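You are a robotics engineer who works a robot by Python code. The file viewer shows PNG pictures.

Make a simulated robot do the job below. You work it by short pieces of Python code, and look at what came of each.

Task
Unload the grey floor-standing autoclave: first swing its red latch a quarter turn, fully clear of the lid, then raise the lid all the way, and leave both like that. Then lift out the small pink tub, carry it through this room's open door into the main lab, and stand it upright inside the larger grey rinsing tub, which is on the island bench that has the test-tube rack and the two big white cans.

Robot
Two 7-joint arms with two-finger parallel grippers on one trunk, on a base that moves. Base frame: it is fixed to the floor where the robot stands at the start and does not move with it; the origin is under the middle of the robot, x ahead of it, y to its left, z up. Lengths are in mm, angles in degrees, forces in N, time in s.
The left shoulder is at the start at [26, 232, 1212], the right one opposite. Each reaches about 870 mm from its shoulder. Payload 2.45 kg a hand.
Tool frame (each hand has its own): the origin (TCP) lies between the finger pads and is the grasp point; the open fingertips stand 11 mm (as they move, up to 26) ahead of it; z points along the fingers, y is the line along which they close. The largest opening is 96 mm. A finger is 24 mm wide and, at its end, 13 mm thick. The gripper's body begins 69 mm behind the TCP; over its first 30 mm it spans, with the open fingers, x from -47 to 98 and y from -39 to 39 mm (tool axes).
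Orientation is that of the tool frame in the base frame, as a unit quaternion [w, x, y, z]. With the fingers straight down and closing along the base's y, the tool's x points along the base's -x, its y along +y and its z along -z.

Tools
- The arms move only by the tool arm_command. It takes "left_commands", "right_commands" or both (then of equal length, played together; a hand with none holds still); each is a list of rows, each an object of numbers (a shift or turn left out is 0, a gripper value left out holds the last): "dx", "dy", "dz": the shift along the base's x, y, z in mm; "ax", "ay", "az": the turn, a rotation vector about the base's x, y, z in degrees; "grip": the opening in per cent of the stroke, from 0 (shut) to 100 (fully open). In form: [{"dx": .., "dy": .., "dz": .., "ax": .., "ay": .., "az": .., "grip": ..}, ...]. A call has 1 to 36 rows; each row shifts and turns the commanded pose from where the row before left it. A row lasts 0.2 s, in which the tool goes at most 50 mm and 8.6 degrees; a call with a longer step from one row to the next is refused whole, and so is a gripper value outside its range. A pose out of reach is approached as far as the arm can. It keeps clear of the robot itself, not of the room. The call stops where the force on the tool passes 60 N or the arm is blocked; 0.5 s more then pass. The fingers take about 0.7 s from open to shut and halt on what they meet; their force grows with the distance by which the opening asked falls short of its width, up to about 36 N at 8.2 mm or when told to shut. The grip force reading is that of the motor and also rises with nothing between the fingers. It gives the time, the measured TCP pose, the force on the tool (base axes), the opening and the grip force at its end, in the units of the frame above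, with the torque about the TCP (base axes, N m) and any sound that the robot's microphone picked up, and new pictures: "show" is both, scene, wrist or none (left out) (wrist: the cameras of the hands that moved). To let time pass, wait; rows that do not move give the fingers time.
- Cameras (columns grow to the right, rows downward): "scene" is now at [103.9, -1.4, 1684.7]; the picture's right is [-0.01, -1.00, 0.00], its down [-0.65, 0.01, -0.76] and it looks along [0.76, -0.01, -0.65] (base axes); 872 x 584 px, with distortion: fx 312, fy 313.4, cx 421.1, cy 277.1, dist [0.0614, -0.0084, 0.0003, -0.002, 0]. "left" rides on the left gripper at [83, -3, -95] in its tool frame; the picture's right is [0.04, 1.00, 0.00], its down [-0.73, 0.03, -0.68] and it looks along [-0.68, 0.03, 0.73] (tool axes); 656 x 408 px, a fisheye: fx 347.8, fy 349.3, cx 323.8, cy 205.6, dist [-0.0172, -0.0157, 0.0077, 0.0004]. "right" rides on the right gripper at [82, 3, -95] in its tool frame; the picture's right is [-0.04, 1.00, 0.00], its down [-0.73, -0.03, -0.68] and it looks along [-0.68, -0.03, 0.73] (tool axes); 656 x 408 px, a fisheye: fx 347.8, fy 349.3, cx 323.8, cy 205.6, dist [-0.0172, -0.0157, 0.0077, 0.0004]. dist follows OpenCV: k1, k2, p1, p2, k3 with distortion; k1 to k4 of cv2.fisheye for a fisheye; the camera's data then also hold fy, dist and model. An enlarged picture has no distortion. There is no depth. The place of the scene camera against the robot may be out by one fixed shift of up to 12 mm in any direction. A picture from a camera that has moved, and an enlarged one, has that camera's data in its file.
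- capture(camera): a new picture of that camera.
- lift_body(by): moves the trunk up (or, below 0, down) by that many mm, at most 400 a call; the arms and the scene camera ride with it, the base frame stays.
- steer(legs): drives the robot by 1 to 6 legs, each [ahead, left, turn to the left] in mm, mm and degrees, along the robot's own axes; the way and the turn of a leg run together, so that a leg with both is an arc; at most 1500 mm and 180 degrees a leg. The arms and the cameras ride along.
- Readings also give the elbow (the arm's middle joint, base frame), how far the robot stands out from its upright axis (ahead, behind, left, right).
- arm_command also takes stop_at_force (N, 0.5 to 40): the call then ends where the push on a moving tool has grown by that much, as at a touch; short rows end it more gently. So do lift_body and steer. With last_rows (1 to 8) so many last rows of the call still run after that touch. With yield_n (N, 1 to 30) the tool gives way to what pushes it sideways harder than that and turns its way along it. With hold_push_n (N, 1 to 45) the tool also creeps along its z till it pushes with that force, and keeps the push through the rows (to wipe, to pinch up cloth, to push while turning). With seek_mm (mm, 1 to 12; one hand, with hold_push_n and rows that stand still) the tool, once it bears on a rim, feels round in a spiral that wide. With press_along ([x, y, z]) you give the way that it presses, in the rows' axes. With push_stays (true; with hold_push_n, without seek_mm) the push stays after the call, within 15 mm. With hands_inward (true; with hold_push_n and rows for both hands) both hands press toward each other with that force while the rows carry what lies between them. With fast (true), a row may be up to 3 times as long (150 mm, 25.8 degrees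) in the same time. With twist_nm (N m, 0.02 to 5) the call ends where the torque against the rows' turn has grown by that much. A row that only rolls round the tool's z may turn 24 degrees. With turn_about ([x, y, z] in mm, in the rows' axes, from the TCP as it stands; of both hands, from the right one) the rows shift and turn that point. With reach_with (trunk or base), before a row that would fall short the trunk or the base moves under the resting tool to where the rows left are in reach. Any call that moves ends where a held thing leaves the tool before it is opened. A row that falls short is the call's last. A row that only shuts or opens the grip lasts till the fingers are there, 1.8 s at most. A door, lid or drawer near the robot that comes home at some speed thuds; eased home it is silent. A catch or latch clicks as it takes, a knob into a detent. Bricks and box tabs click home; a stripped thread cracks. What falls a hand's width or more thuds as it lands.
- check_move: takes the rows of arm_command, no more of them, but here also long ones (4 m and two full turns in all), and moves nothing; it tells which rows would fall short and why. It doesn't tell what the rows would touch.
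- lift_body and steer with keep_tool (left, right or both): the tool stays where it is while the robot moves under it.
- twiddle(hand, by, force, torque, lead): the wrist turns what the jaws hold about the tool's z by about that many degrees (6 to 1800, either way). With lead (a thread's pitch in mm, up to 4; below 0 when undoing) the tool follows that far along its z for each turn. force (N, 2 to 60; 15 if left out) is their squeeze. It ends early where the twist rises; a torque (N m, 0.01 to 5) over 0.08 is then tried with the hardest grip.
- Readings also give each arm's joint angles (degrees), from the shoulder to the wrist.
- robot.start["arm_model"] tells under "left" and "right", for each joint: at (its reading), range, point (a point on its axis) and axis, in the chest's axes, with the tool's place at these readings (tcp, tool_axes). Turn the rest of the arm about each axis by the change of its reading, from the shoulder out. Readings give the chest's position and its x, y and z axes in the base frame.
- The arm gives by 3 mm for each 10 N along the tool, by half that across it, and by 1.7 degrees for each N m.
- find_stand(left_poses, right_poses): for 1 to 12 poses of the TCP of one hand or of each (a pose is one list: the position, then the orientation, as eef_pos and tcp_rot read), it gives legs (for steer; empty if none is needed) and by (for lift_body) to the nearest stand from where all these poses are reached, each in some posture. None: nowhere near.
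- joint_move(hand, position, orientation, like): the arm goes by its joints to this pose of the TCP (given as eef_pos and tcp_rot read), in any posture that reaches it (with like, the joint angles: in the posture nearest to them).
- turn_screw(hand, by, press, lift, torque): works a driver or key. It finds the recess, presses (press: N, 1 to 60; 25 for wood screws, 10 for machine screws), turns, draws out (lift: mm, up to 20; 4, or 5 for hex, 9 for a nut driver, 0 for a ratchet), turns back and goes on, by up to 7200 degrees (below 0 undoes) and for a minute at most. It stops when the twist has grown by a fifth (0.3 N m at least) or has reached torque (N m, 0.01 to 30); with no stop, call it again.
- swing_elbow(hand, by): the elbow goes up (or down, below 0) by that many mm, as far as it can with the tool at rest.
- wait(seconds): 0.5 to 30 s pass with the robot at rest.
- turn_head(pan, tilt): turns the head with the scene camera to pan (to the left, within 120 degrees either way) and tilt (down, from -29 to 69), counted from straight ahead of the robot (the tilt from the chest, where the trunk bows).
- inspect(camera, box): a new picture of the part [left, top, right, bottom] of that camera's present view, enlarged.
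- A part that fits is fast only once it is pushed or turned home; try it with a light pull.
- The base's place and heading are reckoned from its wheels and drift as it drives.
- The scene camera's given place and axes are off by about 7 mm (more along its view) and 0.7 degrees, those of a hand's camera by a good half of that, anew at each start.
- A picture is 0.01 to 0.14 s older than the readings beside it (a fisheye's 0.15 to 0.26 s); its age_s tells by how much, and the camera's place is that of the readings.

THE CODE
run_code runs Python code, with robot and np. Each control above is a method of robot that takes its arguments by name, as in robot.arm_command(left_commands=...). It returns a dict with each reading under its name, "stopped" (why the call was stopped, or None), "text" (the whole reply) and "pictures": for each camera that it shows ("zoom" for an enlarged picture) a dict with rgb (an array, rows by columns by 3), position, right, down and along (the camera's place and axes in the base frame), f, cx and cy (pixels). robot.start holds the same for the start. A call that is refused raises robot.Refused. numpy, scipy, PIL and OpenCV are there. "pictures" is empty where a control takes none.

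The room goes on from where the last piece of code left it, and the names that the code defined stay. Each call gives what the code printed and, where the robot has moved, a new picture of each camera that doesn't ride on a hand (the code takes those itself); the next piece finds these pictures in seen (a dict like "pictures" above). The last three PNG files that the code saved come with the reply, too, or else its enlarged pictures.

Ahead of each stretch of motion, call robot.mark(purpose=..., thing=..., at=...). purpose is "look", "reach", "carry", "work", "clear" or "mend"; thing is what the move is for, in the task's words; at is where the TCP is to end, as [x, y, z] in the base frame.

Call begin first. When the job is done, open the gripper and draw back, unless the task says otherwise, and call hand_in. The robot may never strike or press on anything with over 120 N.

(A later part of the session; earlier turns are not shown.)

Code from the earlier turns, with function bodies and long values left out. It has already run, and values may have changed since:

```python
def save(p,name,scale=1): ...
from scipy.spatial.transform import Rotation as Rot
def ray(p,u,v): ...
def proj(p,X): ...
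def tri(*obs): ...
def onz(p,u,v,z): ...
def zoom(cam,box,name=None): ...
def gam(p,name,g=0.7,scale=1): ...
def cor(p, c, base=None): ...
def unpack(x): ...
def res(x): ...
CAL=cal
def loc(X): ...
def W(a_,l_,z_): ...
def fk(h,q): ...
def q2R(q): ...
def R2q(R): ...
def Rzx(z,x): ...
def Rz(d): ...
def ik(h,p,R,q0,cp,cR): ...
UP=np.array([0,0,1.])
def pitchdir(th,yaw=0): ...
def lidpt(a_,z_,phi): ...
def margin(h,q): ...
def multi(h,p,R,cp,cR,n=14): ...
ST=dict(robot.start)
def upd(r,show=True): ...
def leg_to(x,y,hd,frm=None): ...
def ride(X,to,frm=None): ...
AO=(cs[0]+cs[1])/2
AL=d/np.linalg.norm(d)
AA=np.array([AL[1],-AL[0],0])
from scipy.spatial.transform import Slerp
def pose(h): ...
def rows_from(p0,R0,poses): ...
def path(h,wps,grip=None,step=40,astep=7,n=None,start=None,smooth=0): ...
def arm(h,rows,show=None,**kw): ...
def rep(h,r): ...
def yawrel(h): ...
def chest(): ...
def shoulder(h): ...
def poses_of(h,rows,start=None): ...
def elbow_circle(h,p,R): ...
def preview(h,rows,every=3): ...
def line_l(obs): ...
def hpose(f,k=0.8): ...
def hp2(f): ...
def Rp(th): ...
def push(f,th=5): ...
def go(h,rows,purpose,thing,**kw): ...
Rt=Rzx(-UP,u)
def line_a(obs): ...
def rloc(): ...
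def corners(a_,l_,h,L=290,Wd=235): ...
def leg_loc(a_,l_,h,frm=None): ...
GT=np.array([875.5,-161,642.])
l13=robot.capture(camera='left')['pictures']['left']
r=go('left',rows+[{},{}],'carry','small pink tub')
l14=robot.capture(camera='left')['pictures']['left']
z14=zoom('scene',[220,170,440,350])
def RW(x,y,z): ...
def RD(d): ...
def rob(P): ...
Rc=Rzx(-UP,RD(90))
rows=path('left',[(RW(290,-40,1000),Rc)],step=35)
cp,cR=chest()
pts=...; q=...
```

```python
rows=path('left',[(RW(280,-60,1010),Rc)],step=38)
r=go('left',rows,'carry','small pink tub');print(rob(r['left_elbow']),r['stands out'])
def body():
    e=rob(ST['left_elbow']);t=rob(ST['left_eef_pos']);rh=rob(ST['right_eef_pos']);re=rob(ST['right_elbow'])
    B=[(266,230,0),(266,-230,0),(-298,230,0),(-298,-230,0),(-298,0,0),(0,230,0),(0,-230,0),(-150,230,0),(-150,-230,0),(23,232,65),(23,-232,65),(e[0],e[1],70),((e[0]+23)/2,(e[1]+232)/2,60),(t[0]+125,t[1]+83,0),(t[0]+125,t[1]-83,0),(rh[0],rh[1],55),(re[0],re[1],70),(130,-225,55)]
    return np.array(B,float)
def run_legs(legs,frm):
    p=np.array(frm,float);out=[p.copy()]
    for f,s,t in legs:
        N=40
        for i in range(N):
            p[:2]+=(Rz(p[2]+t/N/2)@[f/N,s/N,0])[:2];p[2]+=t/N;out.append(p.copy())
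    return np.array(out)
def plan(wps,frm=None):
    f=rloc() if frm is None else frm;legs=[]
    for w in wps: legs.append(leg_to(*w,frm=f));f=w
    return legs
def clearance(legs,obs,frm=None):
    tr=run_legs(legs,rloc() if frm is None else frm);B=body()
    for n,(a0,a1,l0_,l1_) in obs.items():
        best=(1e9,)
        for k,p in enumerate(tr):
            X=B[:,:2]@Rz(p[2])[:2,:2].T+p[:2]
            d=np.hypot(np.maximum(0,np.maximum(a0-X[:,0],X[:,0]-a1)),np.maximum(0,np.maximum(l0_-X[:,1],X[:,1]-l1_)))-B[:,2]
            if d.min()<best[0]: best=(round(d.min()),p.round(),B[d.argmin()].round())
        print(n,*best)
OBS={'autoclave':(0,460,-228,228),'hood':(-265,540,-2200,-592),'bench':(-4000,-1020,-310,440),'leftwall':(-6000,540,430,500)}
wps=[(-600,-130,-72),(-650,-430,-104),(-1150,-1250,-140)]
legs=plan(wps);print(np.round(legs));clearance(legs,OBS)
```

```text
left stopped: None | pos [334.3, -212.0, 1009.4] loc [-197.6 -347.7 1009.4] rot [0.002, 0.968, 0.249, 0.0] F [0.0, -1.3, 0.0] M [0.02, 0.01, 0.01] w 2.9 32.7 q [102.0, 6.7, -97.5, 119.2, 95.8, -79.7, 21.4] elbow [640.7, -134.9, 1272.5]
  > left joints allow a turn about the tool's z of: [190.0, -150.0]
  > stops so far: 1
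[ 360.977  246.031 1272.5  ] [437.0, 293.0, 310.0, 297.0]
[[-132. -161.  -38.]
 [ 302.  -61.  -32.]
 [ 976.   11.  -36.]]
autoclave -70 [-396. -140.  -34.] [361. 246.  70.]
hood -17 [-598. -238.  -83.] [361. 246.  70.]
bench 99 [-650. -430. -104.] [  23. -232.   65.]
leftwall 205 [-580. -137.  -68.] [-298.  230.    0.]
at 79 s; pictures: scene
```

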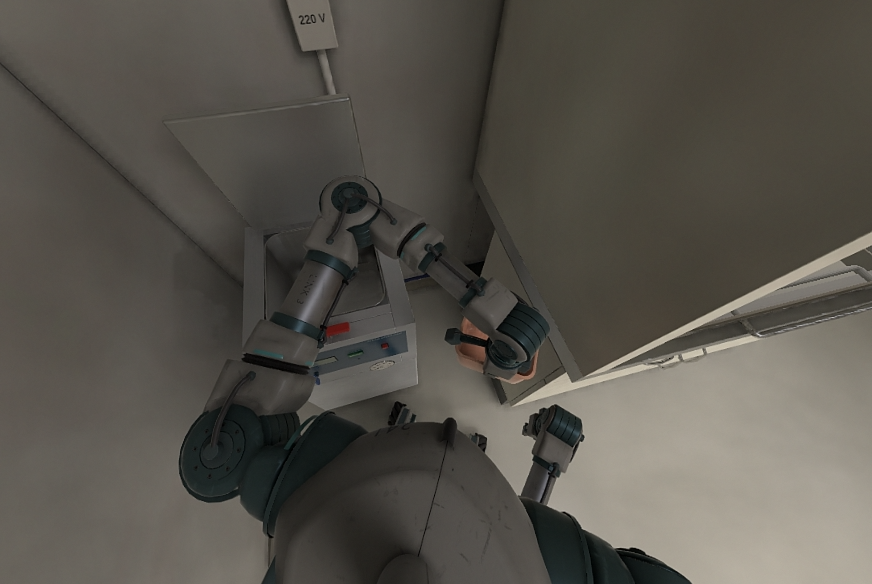

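```python
robot.mark(purpose='look',thing='floor behind the robot',at=ST['left_eef_pos'])
r=upd(robot.turn_head(pan=120,tilt=58),False);s15=r['pictures']['scene'];gam(s15,'za.png',scale=1.5)
s15_=cor(s15,CAL['s'])
print(proj(s15_,[W(-1040,430,0),W(-1040,0,0),W(-1040,430,850),W(-1040,0,850)]))
```

```text
[[288.474 377.585]
 [271.577 479.534]
 [179.616 299.516]
 [104.69  484.008]]
at 82 s; pictures: scene, za.png
```

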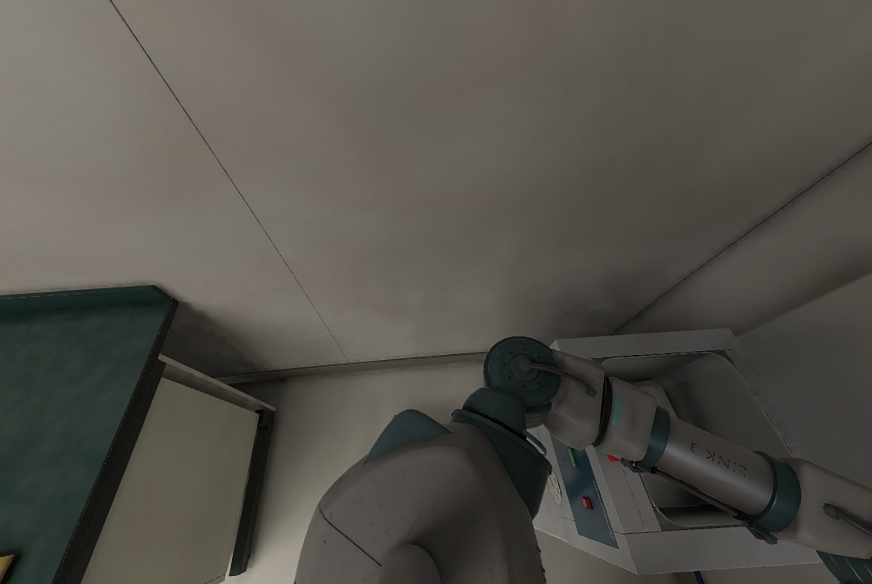

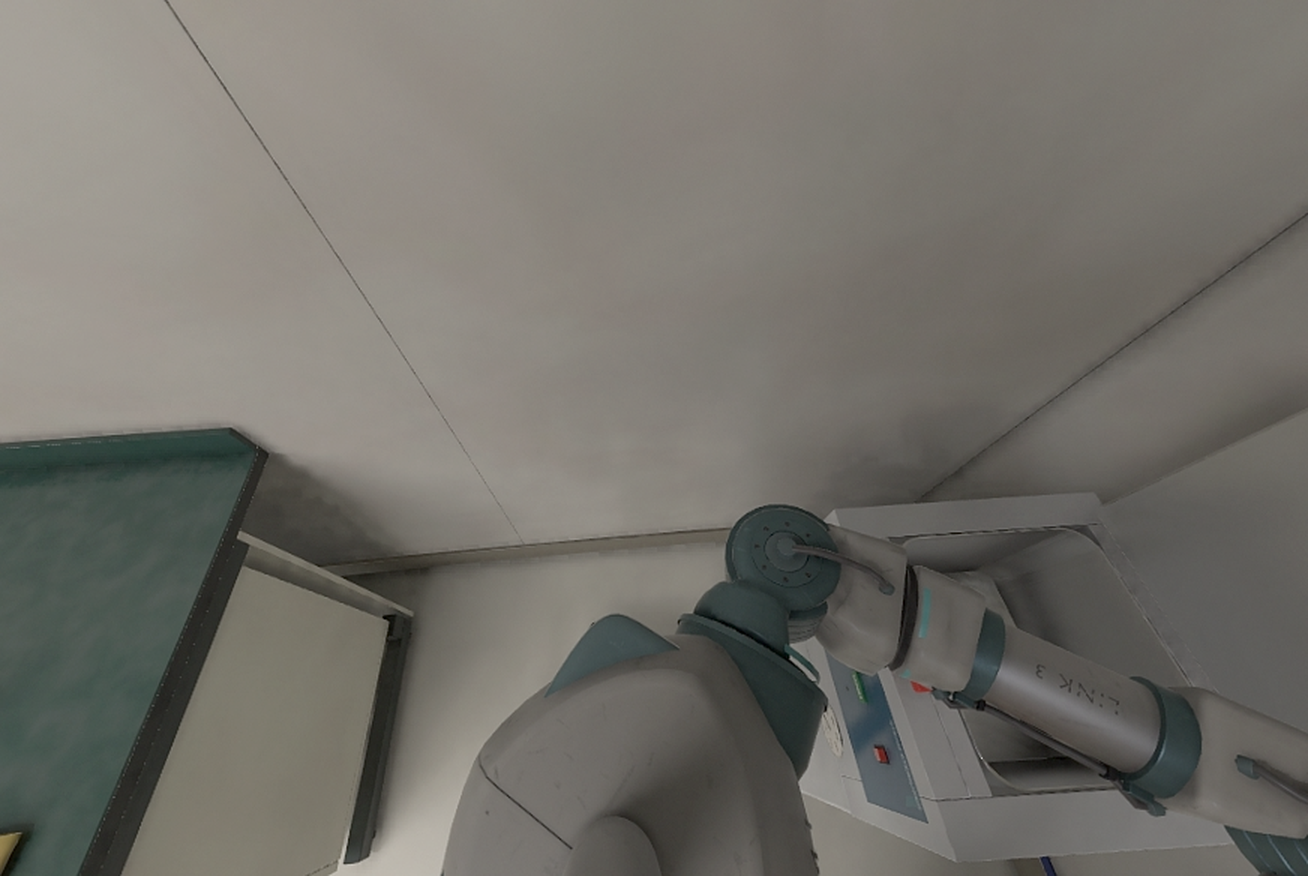

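```python
for z in(830,850,870): print(z,loc(onz(s15_,257/1.5,447/1.5,z)).round(),loc(onz(s15_,80/1.5,872/1.5,z)).round())
print(loc(onz(s15_,368/1.5,858/1.5,0)),loc(onz(s15_,560/1.5,557/1.5,0)),loc(onz(s15_,954/1.5,862/1.5,841)),loc(onz(s15_,834/1.5,510/1.5,841)))
from scipy.optimize import minimize
B=body()
def dists(tr,obs):
    c,s=np.cos(np.radians(tr[:,2]))[:,None],np.sin(np.radians(tr[:,2]))[:,None]
    X=tr[:,:1]+c*B[:,0]-s*B[:,1];Y=tr[:,1:2]+s*B[:,0]+c*B[:,1]
    return np.array([np.hypot(np.maximum(0,np.maximum(a0-X,X-a1)),np.maximum(0,np.maximum(l0_-Y,Y-l1_)))-B[:,2] for a0,a1,l0_,l1_ in obs.values()])
OBS={'hood':(-262,540,-2200,-592),'bench':(-4000,-1040,-305,440),'leftwall':(-6000,540,430,500)}
f0=rloc()
def cost(x):
    legs=plan([x[0:3]*[100,100,10],x[3:6]*[100,100,10],(-1150,-1150,-140)],f0)
    d=dists(run_legs(legs,f0)[6::3],OBS).min(2)
    return np.exp(-d/15).sum()**.25+1e-5*sum(np.hypot(l[0],l[1]) for l in legs)
S=minimize(cost,[-6,0,-8,-6.5,-4,-11],method='Nelder-Mead',options=dict(maxfev=400))
wps=[S.x[0:3]*[100,100,10],S.x[3:6]*[100,100,10],(-1150,-1150,-140)];print(np.round(wps))
legs=plan(wps);print(np.round(legs));clearance(legs,OBS)
```

```text
830 [-1081.   449.   830.] [-1075.  -143.   830.]
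850 [-1064.   437.   850.] [-1059.  -141.   850.]
870 [-1047.   425.   870.] [-1042.  -139.   870.]
[-1078.391  -281.341     0.   ] [-606.484  423.459    0.   ] [   1.731 -225.701  841.   ] [  0.887 227.452 841.   ]
[[ -621.    -1.   -88.]
 [-1350.  -975.  -186.]
 [-1150. -1150.  -140.]]
[[-239. -135.  -54.]
 [1358.  245.  -98.]
 [-144.  232.   46.]]
hood 70 [-396. -140.  -34.] [ 253. -245.   55.]
bench 112 [-603. -172. -100.] [ 253. -245.   55.]
leftwall 125 [-621.   -1.  -88.] [-298.  230.    0.]
at 82 s; pictures: none, as the robot has not moved
```

```python
OBS['bench']=(-4000,-1050,-305,440)
for w2 in[(-650,-450,-115),(-660,-480,-120),(-680,-520,-122)]:
    wps=[(-625,0,-90),w2,(-1450,-1200,-165)]
    legs=plan(wps);print(np.round(legs).tolist(),dists(run_legs(legs,rloc())[8:],OBS).min((1,2)).round(),dists(run_legs(legs,rloc())[:10],OBS).min(2)[0].round())
```

```text
[[-240.0, -143.0, -56.0], [448.0, 74.0, -25.0], [1130.0, 62.0, -50.0]] [ 72. 114. 132.] [70. 77. 87. 90. 85. 81. 78. 74. 72. 73.]
[[-240.0, -143.0, -56.0], [478.0, 91.0, -30.0], [1093.0, 93.0, -45.0]] [ 72. 112. 132.] [70. 77. 87. 90. 85. 81. 78. 74. 72. 73.]
[[-240.0, -143.0, -56.0], [522.0, 92.0, -32.0], [1048.0, 91.0, -43.0]] [ 72. 111. 132.] [70. 77. 87. 90. 85. 81. 78. 74. 72. 73.]
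at 82 s; pictures: none, as the robot has not moved
```

```python
def drive(wps,thing='small pink tub',purpose='carry',frm=None):
    legs=plan(wps,frm);print(np.round(legs).tolist())
    end=run_legs(legs,ST['robot x, y, heading'])[-1]
    robot.mark(purpose=purpose,thing=thing,at=ride(ST['left_eef_pos'],end))
    r=upd(robot.steer(legs=legs),False);rep('left',r);print('rloc',rloc());return r
robot.mark(purpose='look',thing='the way to the open door',at=ST['left_eef_pos'])
upd(robot.turn_head(pan=0,tilt=35),False)
r=drive([(-625,0,-90),(-660,-480,-120),(-1450,-1200,-165),(-2850,-1380,-180)])
s16=r['pictures']['scene'];gam(s16,'za.png',scale=1.5)
```

```text
[[-240.0, -143.0, -56.0], [478.0, 91.0, -30.0], [1093.0, 93.0, -45.0], [1416.0, -4.0, -15.0]]
left stopped: None | pos [-2759.7, 245.3, 1010.6] loc [-3166.  -1332.7  1010.6] rot [-0.002, -0.532, 0.847, 0.004] F [0.1, -0.5, -0.4] M [-0.01, 0.0, -0.02] w 2.9 32.6 q [102.0, 6.7, -97.4, 119.3, 95.8, -79.7, 21.4] elbow [-2964.8, 7.9, 1270.4]
  > stops so far: 1
  > cut short: leg 3
rloc [-2879.491 -1393.354  -179.035]
at 101 s; pictures: scene, za.png
```

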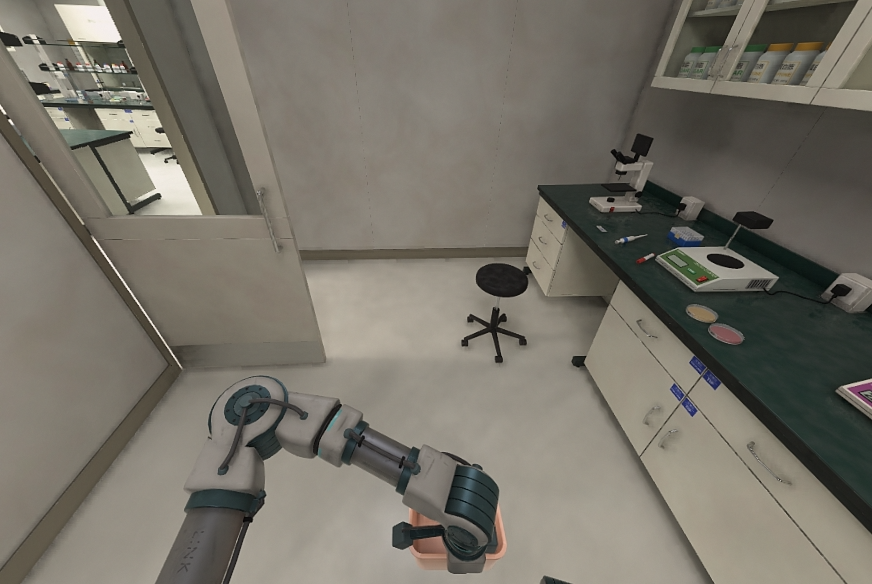

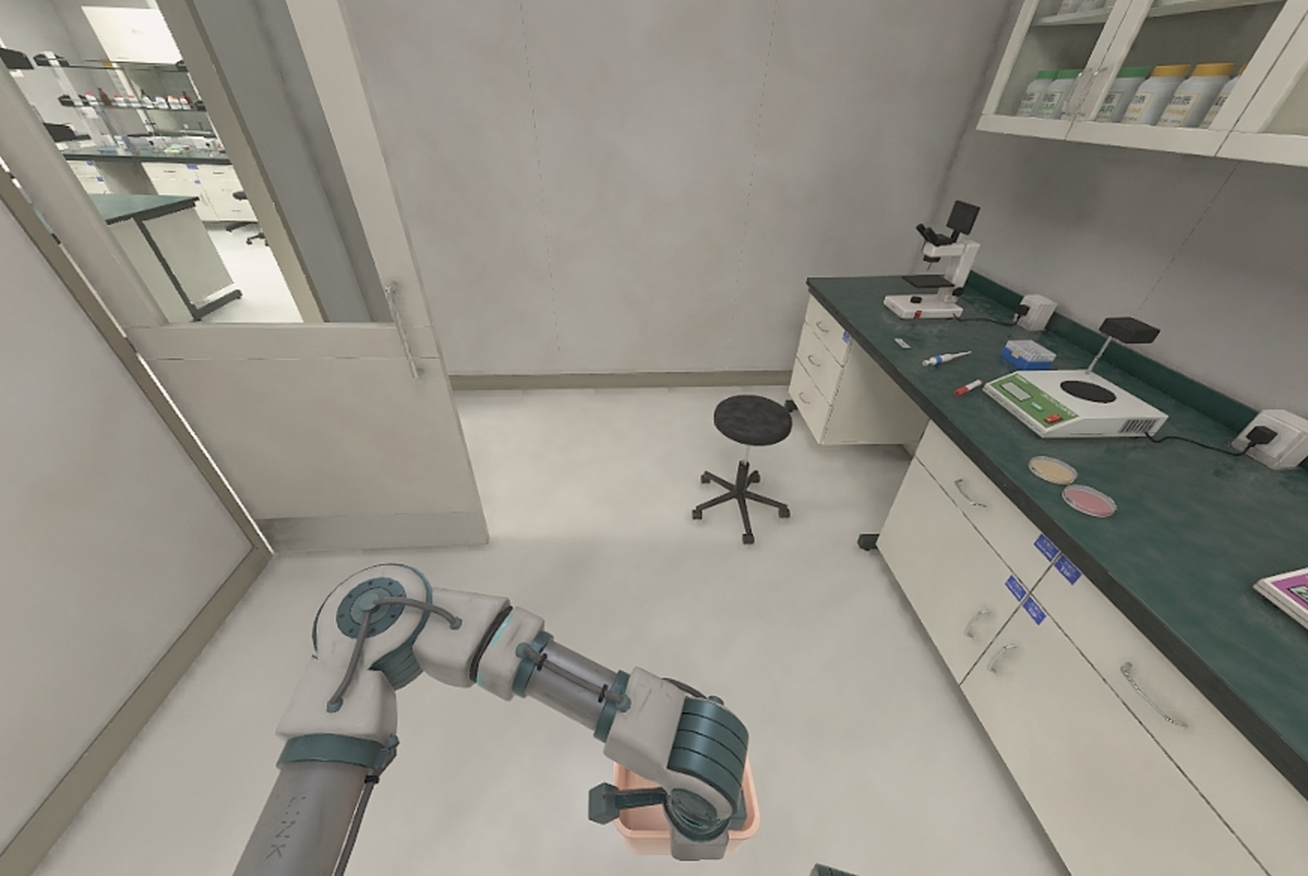

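```python
print(r['text'][-500:])
s16_=cor(s16,CAL['s'])
def fl(p,u,v,z=0,sc=1.5): return loc(onz(p,u/sc,v/sc,z))[:2].round()
for n,uv,z in[('hinge',(274,556),0),('free',(489,544),10),('farwall',(455,390),0),('farwall',(785,384),0),('leftwall',(20,876),0),('stool1',(697,519),0),('stool2',(705,484),0),('stool3',(748,543),0),('stool4',(785,517),0),('stool5',(755,483),0),('seatL',(714,420),540),('seatR',(792,420),540),('bench',(807,279),860),('bench',(1307,790),860)]:
    print(n,fl(s16_,*uv,z))
for uv in[(305,320),(325,320)]:
    o_,d_=ray(s16_,uv[0]/1.5,uv[1]/1.5)
    for lw in(-2800,-2880): print(loc(o_+d_*(lw-loc(o_)[1])/(d_@AL)).round())
```

```text
ight_moment: [0.03, -0.01, 0.02]
right_width: 19.2
right_grip_force: 0.2
right_joint angles: [-18.3, -9.0, 8.7, 117.2, -5.3, -95.7, -11.5]
right_elbow: [-2396.0, 204.6, 885.9]
trunk travel left (down, up): [-381.0, 186.0]
robot x, y, heading: [-2531.2, 62.1, 154.2]
stands out: [437.0, 301.0, 310.0, 297.0]
chest position: [-2537.7, 72.6, 1213.4]
chest axes: [[-0.8997, 0.4356, -0.0275], [-0.4358, -0.9, 0.0008], [-0.0244, 0.0127, 0.9996]]
head pan, tilt: [0.0, 35.1]
stops so far: 1
cut short: leg 3
hinge [-4337. -2954.]
free [-4387. -2050.]
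farwall [-5694. -2629.]
farwall [-5801.  -369.]
leftwall [-3365. -2941.]
stool1 [-4553. -1099.]
stool2 [-4794. -1034.]
stool3 [-4415.  -883.]
stool4 [-4575.  -677.]
stool5 [-4806.  -773.]
seatL [-4611. -1063.]
seatR [-4615.  -735.]
bench [-5425.  -511.]
bench [-3290.  -444.]
[-4874. -2800.   856.]
[-4981. -2880.   808.]
[-4991. -2800.   806.]
[-5104. -2880.   755.]
at 101 s; pictures: none, as the robot has not moved
```

```python
def reanchor(dth,Xbase,newloc):
    global AO,AA,AL
    AA=Rz(dth)@AA;AL=Rz(dth)@AL
    AO=np.array([Xbase[0],Xbase[1],0.])-AA*newloc[0]-AL*newloc[1]
AUTO=(AO.copy(),AA.copy(),AL.copy())
reanchor(2.0,onz(s16_,274/1.5,556/1.5,0),(-4386,-2806))
for n,uv,z in[('hinge',(274,556),0),('free',(489,544),10),('farwall',(455,390),0),('farwall',(785,384),0),('leftwall',(20,876),0),('stool1',(692,517),0),('stool2',(700,482),0),('seatL',(714,420),540),('bench',(807,279),860),('bench',(1307,790),860)]:
    print(n,fl(s16_,*uv,z))
print(rloc())
OBS={'leaf':(-4520,-4330,-2800,-1895),'stool':(-4850,-4380,-980,-480),'farwall':(-5800,-5690,-2800,400),'wallR':(-5800,-5260,-2900,-2790)}
wps=[(-4350,-1420,-180),(-4850,-1470,-140),(-4900,-1720,-90)]
legs=plan(wps);print(np.round(legs));clearance(legs,OBS)
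```

```text
hinge [-4386. -2806.]
free [-4405. -1900.]
farwall [-5731. -2434.]
farwall [-5759.  -172.]
leftwall [-3414. -2827.]
stool1 [-4551.  -967.]
stool2 [-4792.  -895.]
seatL [-4594.  -907.]
bench [-5389.  -327.]
bench [-3252.  -334.]
[-2875.252 -1297.256   178.965]
[[1474.  136.    1.]
 [ 497. -127.   40.]
 [ 256.   62.   50.]]
leaf 72 [-4900. -1720.   270.] [367. 238.  70.]
stool 95 [-4680. -1413.   206.] [-298. -230.    0.]
farwall 392 [-4892. -1551.   238.] [ 257. -251.   55.]
wallR 693 [-4900. -1720.   270.] [ 410. -148.    0.]
at 101 s; pictures: none, as the robot has not moved
```

```python
wps=[(-4350,-1425,-180),(-4900,-1500,-148),(-4950,-1720,-90)]
legs=plan(wps);d=dists(run_legs(legs,rloc()),OBS).min((1,2));print(d.round())
assert d.min()>90
r=drive(wps)
s17=r['pictures']['scene'];gam(s17,'za.png',scale=1.5)
```

```text
[114. 123. 342. 685.]
[[1474.0, 141.0, 1.0], [557.0, -81.0, 32.0], [226.0, 66.0, 58.0]]
left stopped: None | pos [-4775.0, 296.4, 1008.7] loc [-5010.8 -2024.4  1008.7] rot [0.003, 0.98, -0.198, 0.0] F [-0.1, 0.1, -0.6] M [0.03, -0.04, 0.0] w 2.9 33.4 q [102.0, 6.6, -97.5, 119.2, 95.8, -79.7, 21.4] elbow [-4526.9, 103.2, 1272.2]
  > stops so far: 1
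rloc [-4962.317 -1740.265   -87.935]
at 114 s; pictures: scene, za.png
```

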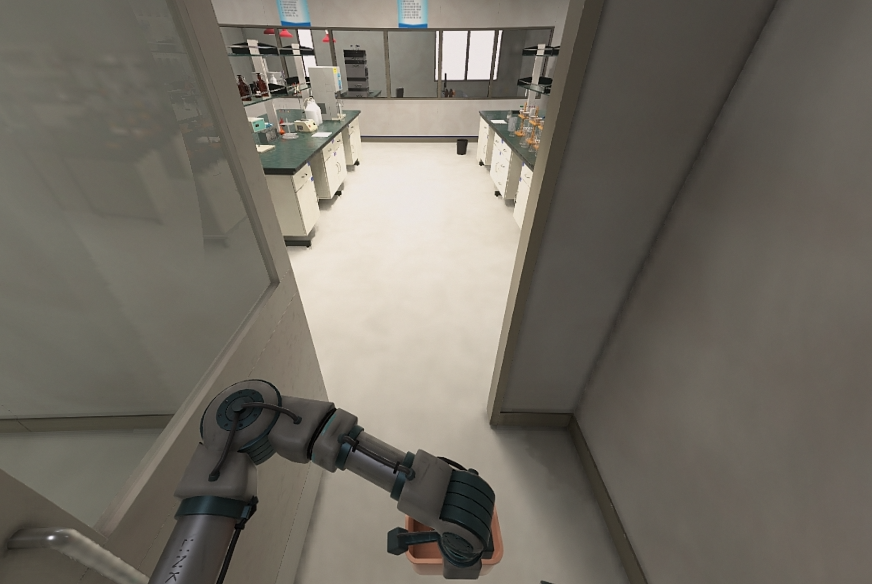

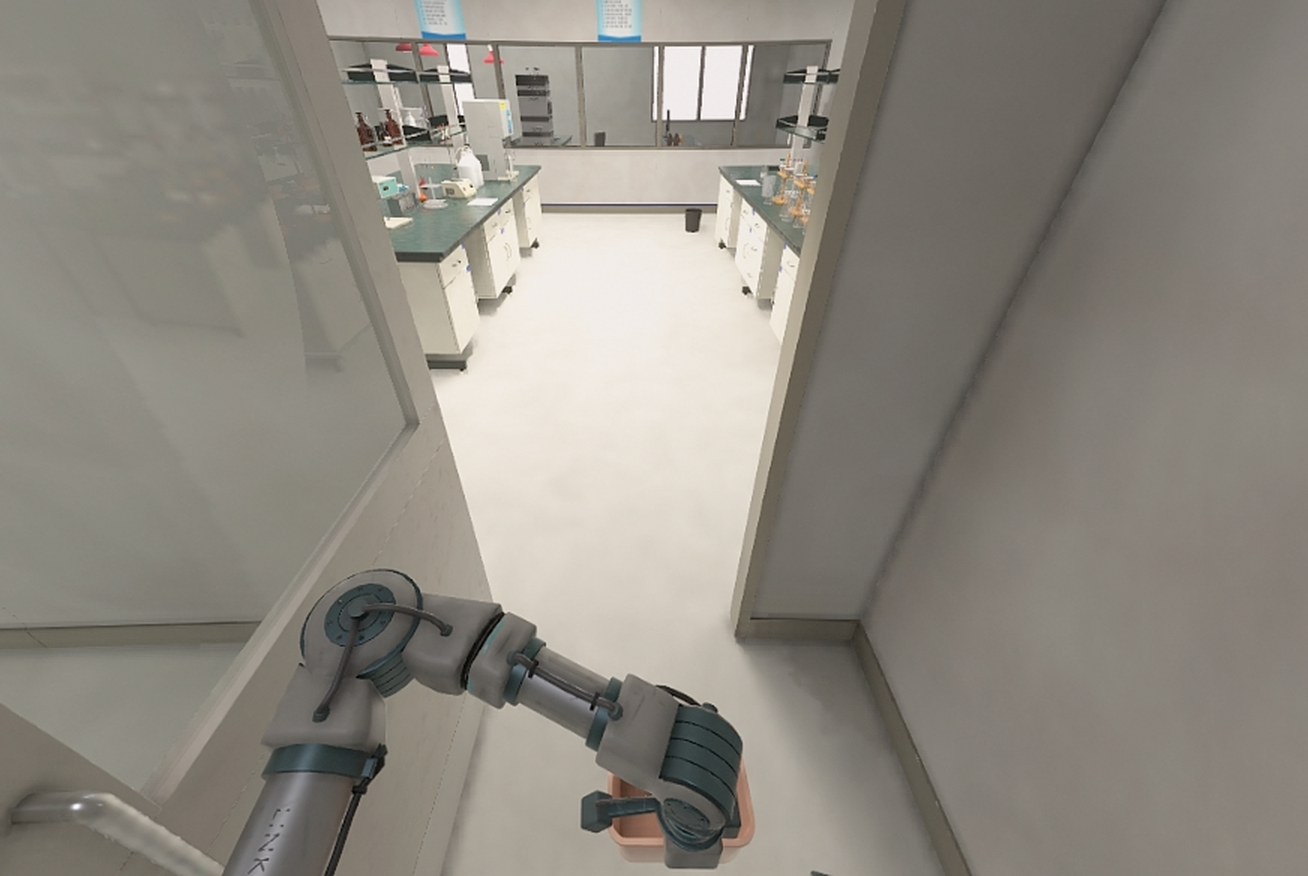

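```python
s17_=cor(s17,CAL['s'])
for n,uv,z in[('jambR near',(736,642),0),('jambR far',(731,615),0),('corner',(852,643),0),('farwall',(950,876),0),('leafbot',(449,876),10),('leafbot',(482,720),10),('island foot',(465,371),0),('island foot',(510,293),0),('island foot',(537,247),0),('island top',(444,253),860),('island top',(541,165),860),('isl2',(720,167),860),('isl2',(802,250),860)]:
    print(n,fl(s17_,*uv,z))
def onl(p,u,v,lw,sc=1.5):
    o_,d_=ray(p,u/sc,v/sc);return loc(o_+d_*(lw-loc(o_)[1])/(d_@AL)).round()
for uv in[(493,595),(430,370),(330,40),(770,400),(853,20)]: print(uv,onl(s17_,*uv,-2800),onl(s17_,*uv,-2900))
print('handle',loc(onz(s17_,15/1.5,812/1.5,1230)),loc(onz(s17_,110/1.5,797/1.5,1230)), tri((s16_,392/1.5,290/1.5),(s17_,15/1.5,812/1.5)))
z17=zoom('scene',[230,60,370,180]);gam(z17,'zb.png',g=1)
```

```text
jambR near [-5314. -2821.]
jambR far [-5311. -2927.]
corner [-5739. -2838.]
farwall [-5767. -2243.]
leafbot [-4482. -2191.]
leafbot [-4456. -2538.]
island foot [-3654. -4781.]
island foot [-3600. -6325.]
island foot [-3555. -7908.]
island top [-3749. -4676.]
island top [-3656. -8207.]
isl2 [-5785. -8114.]
isl2 [-5893. -4806.]
(493, 595) [-4458. -2800.   277.] [-4405. -2900.   127.]
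(430, 370) [-4458. -2800.  1147.] [-4404. -2900.  1089.]
(330, 40) [-4459. -2800.  1734.] [-4406. -2900.  1738.]
(770, 400) [-5261. -2800.  1080.] [-5292. -2900.  1015.]
(853, 20) [-5266. -2800.  1759.] [-5297. -2900.  1765.]
handle [-4491.764 -1977.087  1230.   ] [-4553.104 -1985.668  1230.   ] (array([-4233.524,    78.275,  1167.673]), [1.3, 1.3])
at 114 s; pictures: zb.png
```

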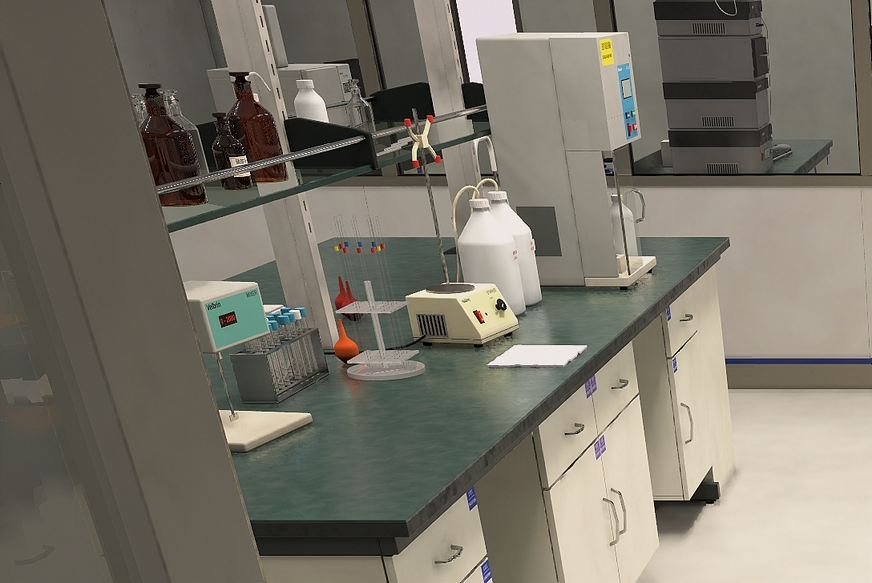

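```python
reanchor(1.8,onz(s17_,736/1.5,642/1.5,0),(-5300,-2810))
print(rloc(),fl(s17_,449,876,10),fl(s17_,482,720,10),fl(s17_,110,797,1230),fl(s17_,444,253,860),fl(s17_,541,165,860))
ha=fl(s17_,110,797,1230)
OBS={'leaf':(-4450,-4380,-2900,-1895),'handle':(ha[0]-15,-4400,ha[1]-15,ha[1]+15),'jambR':(-5800,-5297,-2925,-2800),'wallL':(-4420,0,-2935,-2800),'island':(-3800,-2200,-8200,-4680)}
wps=[(-4895,-2250,-90),(-4865,-3250,-90),(-4600,-3760,-35)]
legs=plan(wps);clearance(legs,OBS)
d=dists(run_legs(legs,rloc()),OBS).min((1,2))
assert d.min()>65
r=drive(wps)
s18=r['pictures']['scene'];gam(s18,'za.png',scale=1.5,g=1)
```

```text
[-4914.407 -1740.931   -89.735] [-4448. -2206.] [-4433. -2554.] [-4513. -1999.] [-3794. -4713.] [-3812. -8246.]
leaf 122 [-4886. -2550.   -90.] [365. 245.  70.]
handle 79 [-4904. -1995.   -90.] [ 23. 232.  65.]
jambR 111 [-4886. -2550.   -90.] [ 253. -245.   55.]
wallL 151 [-4885. -2575.   -90.] [365. 245.  70.]
island 791 [-4600. -3760.   -35.] [ 407. -142.    0.]
[[509.0, 18.0, -0.0], [1000.0, 30.0, 0.0], [597.0, -0.0, 55.0]]
left stopped: None | pos [-4984.5, -1726.6, 1011.0] loc [-4375.4 -3967.8  1011. ] rot [0.003, 0.959, 0.284, 0.002] F [0.1, -0.3, -0.6] M [0.0, 0.03, -0.03] w 2.9 32.8 q [102.0, 6.6, -97.4, 119.3, 95.8, -79.7, 21.5] elbow [-4683.2, -1630.6, 1273.3]
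  > stops so far: 1
  > cut short: leg 3
rloc [-4575.662 -3754.665   -34.035]
at 125 s; pictures: scene, za.png
```

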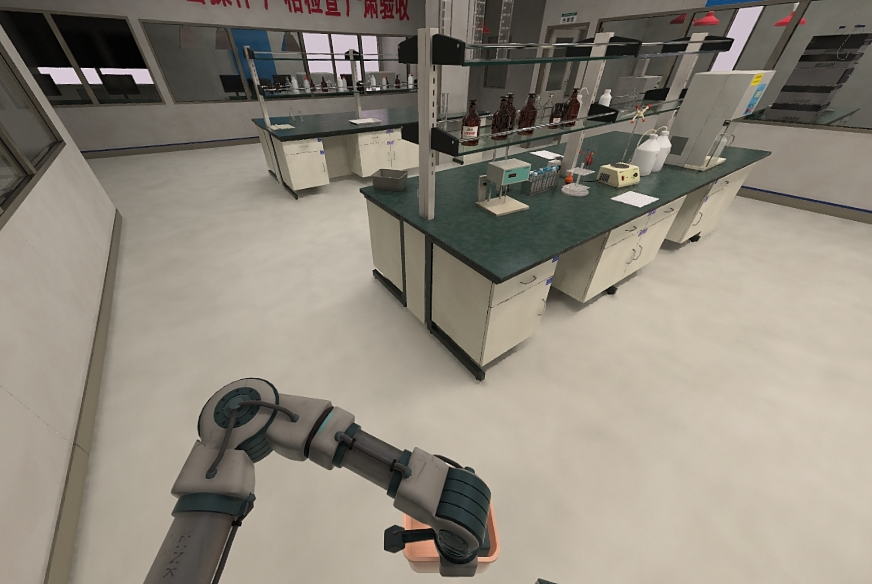

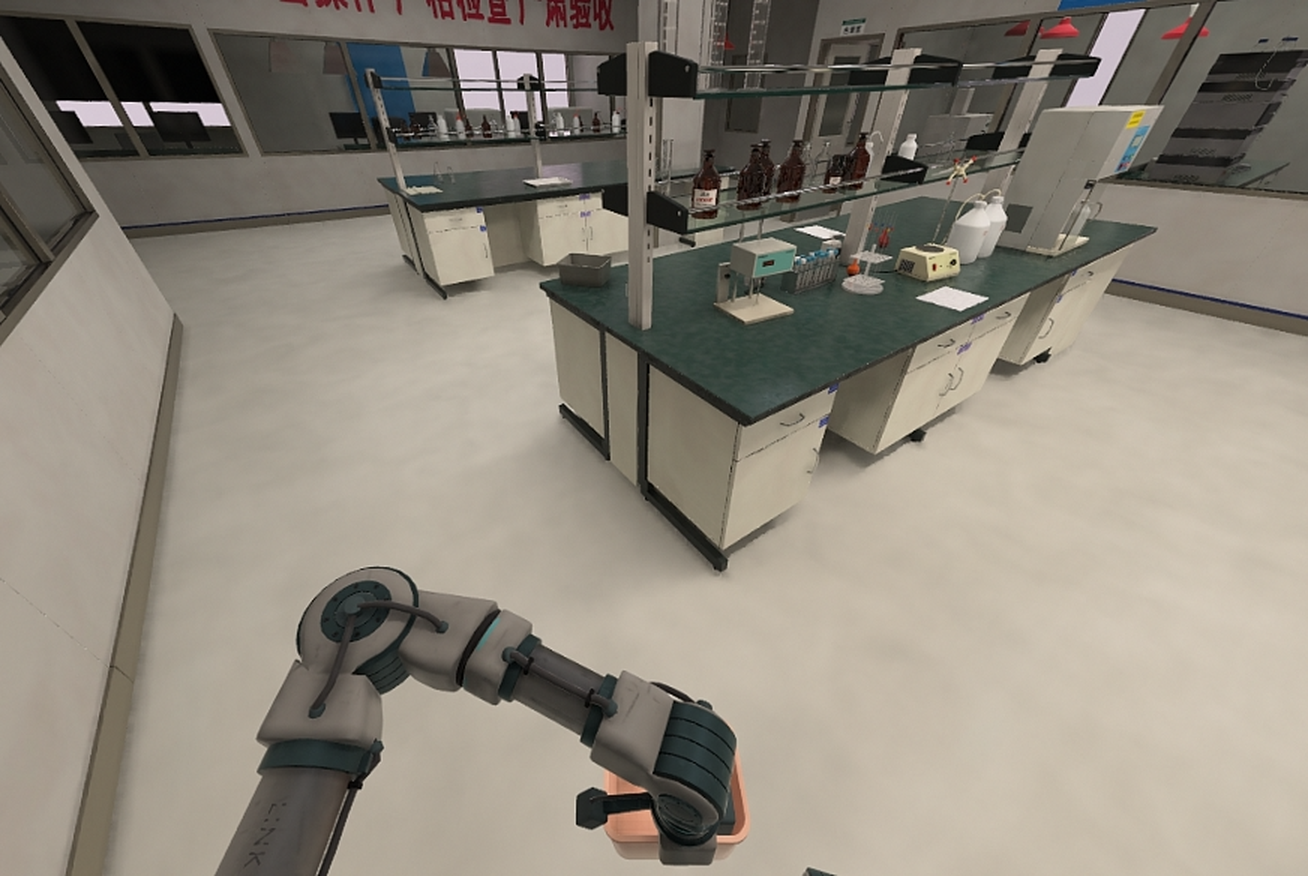

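```python
s18_=cor(s18,CAL['s'])
for z in(850,870,900): print(z,[fl(s18_,*uv,z) for uv in[(751,419),(540,283),(1157,228),(585,281)]])
print('feet',fl(s18_,721,573),fl(s18_,561,417),'wall',fl(s18_,183,325),fl(s18_,103,876))
z18=zoom('scene',[345,145,455,220]);gam(z18,'zb.png',g=0.8)
```

```text
850 [array([-3714., -4796.]), array([-2230., -4776.]), array([-3662., -8422.]), array([-2333., -4986.])]
870 [array([-3733., -4773.]), array([-2283., -4753.]), array([-3681., -8313.]), array([-2384., -4958.])]
900 [array([-3760., -4739.]), array([-2363., -4720.]), array([-3711., -8150.]), array([-2460., -4917.])]
feet [-3660. -4841.] [-2249. -4801.] wall [  645. -2866.] [-3412. -2930.]
at 125 s; pictures: zb.png
```

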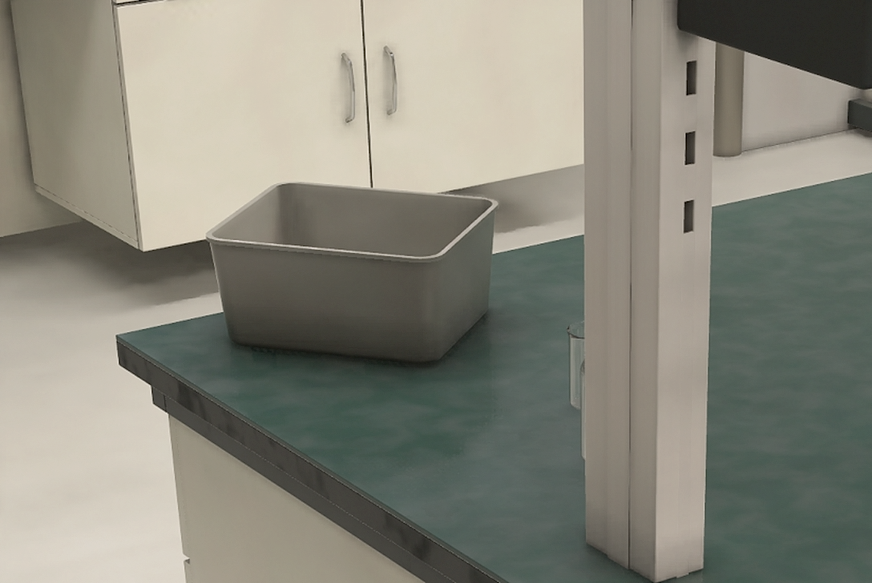

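```python
reanchor(0.8,onz(s18_,751/1.5,419/1.5,850),(-3714,-4796))
z18_=cor(z18,CAL['s'],s18)
print(rloc(),'corner',fl(z18_,116,337,850,1),'bottom',[fl(z18_,*uv,850,1) for uv in[(232,343),(435,362),(488,312)]])
print([fl(z18_,*uv,962,1) for uv in[(207,236),(432,260),(497,201),(283,183)]])
OBS={'wallL':(-4420,600,-2950,-2800),'island':(-3714,-2220,-8400,-4790)}
wps=[(-3800,-3980,0),(-2900,-3960,-5),(-2510,-4350,-90)]
legs=plan(wps);clearance(legs,OBS)
```

```text
[-4560.57  -3742.718   -34.835] corner [-2222. -4795.] bottom [array([-2304., -4881.]), array([-2465., -5017.]), array([-2374., -5137.])]
[array([-2314., -4860.]), array([-2500., -4998.]), array([-2381., -5147.]), array([-2204., -5003.])]
wallL 503 [-4561. -3743.   -35.] [-298.  230.    0.]
island 1 [-2510. -4350.   -90.] [369. 240.  70.]
at 125 s; pictures: none, as the robot has not moved
```

```python
r=drive([(-3800,-3980,0),(-2900,-3960,-5),(-2510,-4340,-90)])
s19=r['pictures']['scene'];gam(s19,'za.png',scale=1.5,g=0.9)
uv=proj(s19,W(-2350,-5000,900))[0];print(uv)
z19=zoom('scene',[int(uv[0]-105),int(uv[1]-75),int(uv[0]+105),int(uv[1]+75)]);gam(z19,'zb.png')
l19=robot.capture(camera='left')['pictures']['left'];gam(l19,'zc.png',scale=1.5)
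```

```text
[[809.0, 1.0, 35.0], [899.0, 59.0, -5.0], [597.0, 34.0, -85.0]]
left stopped: None | pos [-3545.5, -3037.6, 1010.6] loc [-2536.1 -4629.9  1010.6] rot [0.002, 0.984, -0.179, 0.0] F [-0.2, -0.1, -0.1] M [0.06, -0.02, 0.02] w 2.9 33.0 q [102.0, 6.6, -97.4, 119.3, 95.8, -79.7, 21.5] elbow [-3290.7, -3220.7, 1271.5]
  > stops so far: 1
  > cut short: leg 3
rloc [-2481.209 -4344.929   -88.435]
[380.926 392.208]
at 137 s; pictures: scene, za.png, zb.png, zc.png
```

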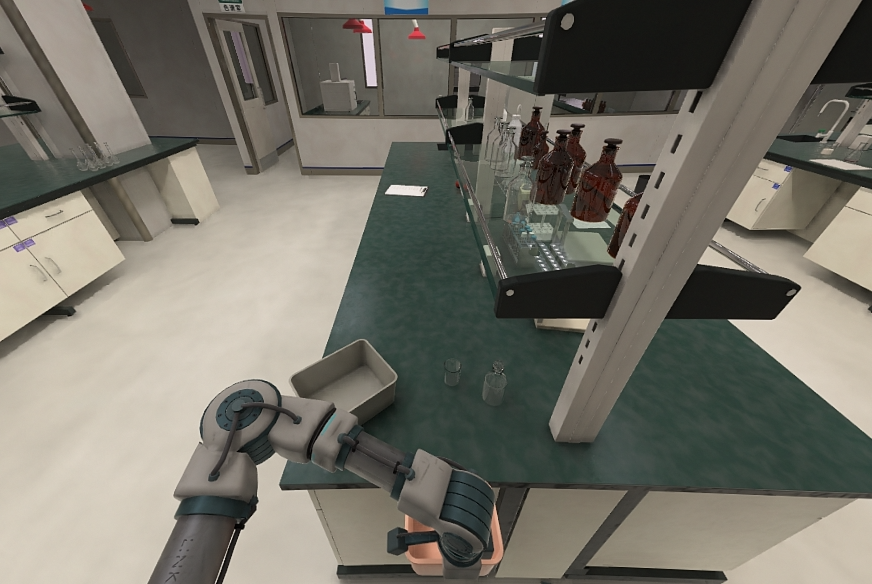

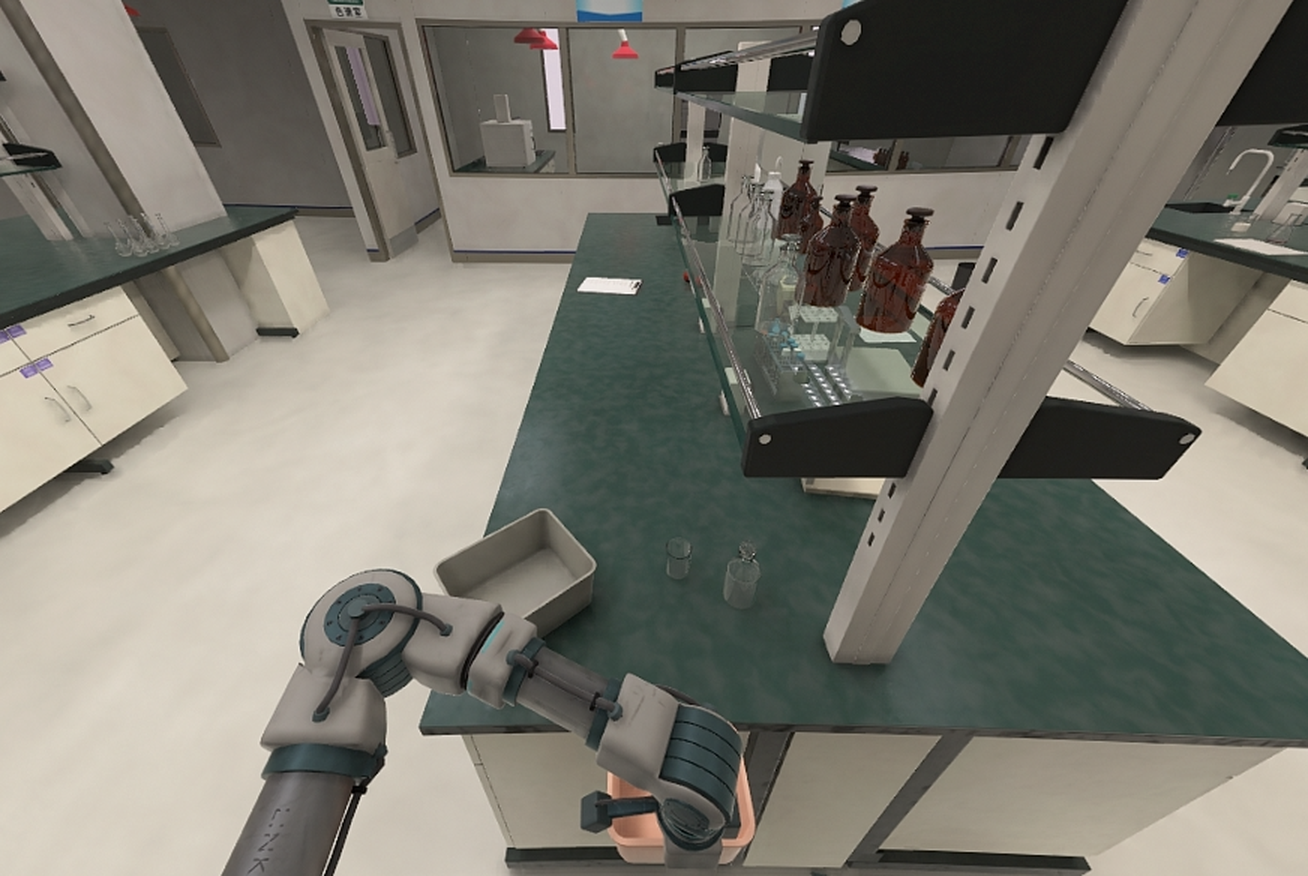

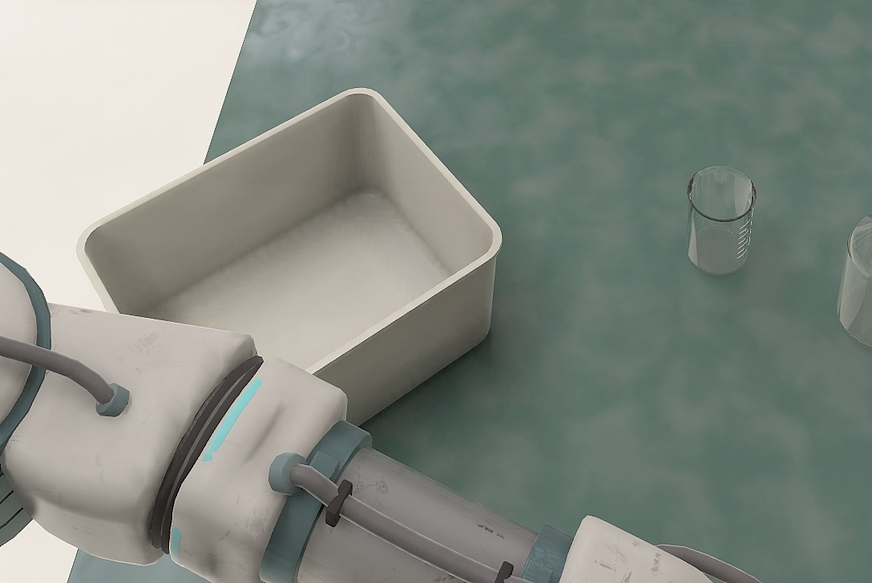

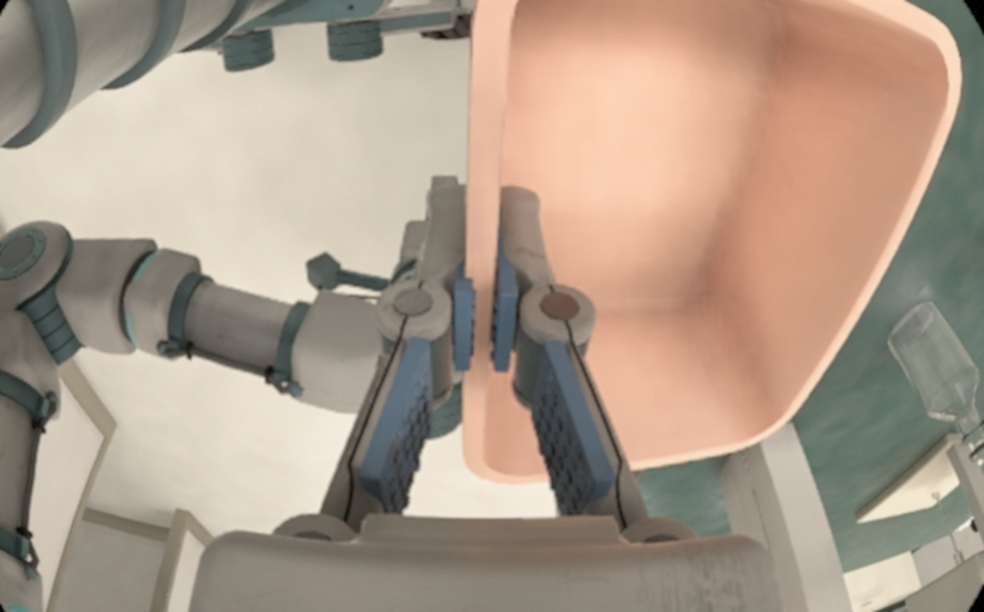

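```python
s19_=cor(s19,CAL['s']);z19_=cor(z19,CAL['s'],s19);l19_=cor(l19,CAL['l'])
X,e=tri((s19_,747/1.5,558/1.5),(l19_,970/1.5,425/1.5));print('bottle neck',rob(X),e)
X,e=tri((s19_,740/1.5,596/1.5),(l19_,912/1.5,325/1.5));print('bottle base',rob(X),e)
X,e=tri((s19_,804/1.5,487/1.5),(l19_,858/1.5,520/1.5));print('plate',rob(X),e)
print('bench corner',rob(onz(s19_,420/1.5,728/1.5,850)),'post',rob(onz(s19_,832/1.5,662/1.5,850)))
print('bottom edge',[rob(onz(z19_,*uv,850)).round() for uv in[(364,423),(484,342)]])
for z in(950,960,970):
    pts=[rob(onz(z19_,*uv,z)) for uv in[(92,223),(343,92),(383,97),(497,220),(491,259),(313,374),(103,305),(79,260)]]
    u=pts[0]-pts[1];u/=np.linalg.norm(u);n=np.array([u[1],-u[0],0])
    print(z,np.degrees(np.arctan2(n[1],n[0])).round(1),[(round(p@u),round(p@n)) for p in pts],[round(rob(onz(z19_,*uv,850))@n) for uv in[(364,423),(484,342)]])
# pink tub far rim in the tool frame
p0,R0=pose('left')
for nm,pp,uvs in[('now',l19_,[(935,190),(860,315)]),]:
    for uv in uvs:
        o_,d_=ray(pp,uv[0]/1.5,uv[1]/1.5);ot=R0.T@(o_-p0);dt=R0.T@d_
        print([(ot+dt*(y-ot[1])/dt[1]).round(1) for y in(122,125)])
o_,d_=ray(s19_,745/1.5,476/1.5)
print('bracket',[rob(o_+d_*t).round() for t in(500,600,700)])
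```

```text
bottle neck [ 677.064 -221.549  974.414] [1.5, 1.5]
bottle base [ 676.47  -222.129  859.962] [2.2, 2.2]
plate [ 765.812 -399.165  985.378] [72.0, 72.0]
bench corner [454.62  328.508 850.   ] post [ 554.348 -363.755  850.   ]
bottom edge [array([597., 158., 850.]), array([661.,  77., 850.])]
950 38.6 [(-151, 765), (-357, 765), (-380, 740), (-382, 583), (-360, 558), (-220, 558), (-132, 693), (-132, 739)] [565, 565]
960 38.6 [(-150, 756), (-353, 756), (-376, 731), (-378, 576), (-356, 552), (-218, 551), (-131, 685), (-132, 731)] [565, 565]
970 38.6 [(-149, 747), (-350, 747), (-372, 722), (-374, 570), (-352, 545), (-216, 545), (-131, 677), (-131, 722)] [565, 565]
[array([ 40.6, 122. ,   0.3]), array([ 39.7, 125. ,   2.5])]
[array([ -9.7, 122. ,   4.1]), array([-11.9, 125. ,   6.4])]
bracket [array([ 468., -125., 1369.]), array([ 540., -148., 1303.]), array([ 612., -171., 1237.])]
at 137 s; pictures: none, as the robot has not moved
```

```python
NN=RD(38.6);UU=RD(128.6);O0=RW(0,0,0)
def GW(u_,n_,z_): return O0+UU*u_+NN*n_+UP*z_
def gl(X): X=np.array(X)-O0;return np.array([X@UU,X@NN,X[2]])
Rpl=Rzx(-UP*np.cos(np.radians(5))+NN*np.sin(np.radians(5)),UU)
p0,R0=pose('left')
Rmid=Slerp([0,1],Rot.from_matrix([R0,Rpl]))(0.2).as_matrix()
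rows=path('left',[(RW(340,-15,1085),Rmid),(GW(-254,603,1078),Rpl)],step=35,smooth=2)
cp,cR=chest();q=np.array(ST['left_joint angles'])
for p,R in poses_of('left',rows)[::2]:
    q,e,pts=ik('left',p,R,q,cp,cR);print(rob(p).round(),rob(pts[3]).round(),q.round(),round(e,1))
print(robot.check_move(left_commands=rows+[dict(dz=-165)])['text'])
```

```text
[ 293.  -55. 1023.] [ 362.  252. 1278.] [103.   9. -97. 118.  97. -81.  19.] 0.0
[ 323.  -29. 1060.] [ 354.  284. 1297.] [106.  14. -94. 117. 102. -84.  17.] 0.0
[ 370.    5. 1083.] [ 344.  320. 1304.] [107.  20. -94. 113. 103. -87.  12.] 0.0
[ 427.   43. 1083.] [ 337.  346. 1298.] [107.  25. -95. 106. 102. -88.   7.] 0.0
[ 484.   81. 1082.] [ 333.  360. 1292.] [106.  27. -97.  97. 100. -89.   2.] 0.0
[ 541.  119. 1080.] [ 334.  362. 1286.] [105.  28. -98.  86.  98. -89.  -3.] 0.0
[ 595.  155. 1079.] [ 340.  351. 1280.] [104.  26. -99.  72.  97. -89.  -9.] 0.0
[ 630.  178. 1078.] [ 346.  335. 1275.] [ 103.   23. -100.   61.   97.  -89.  -14.] 0.0
every row is in reach
at 137 s; pictures: scene
```

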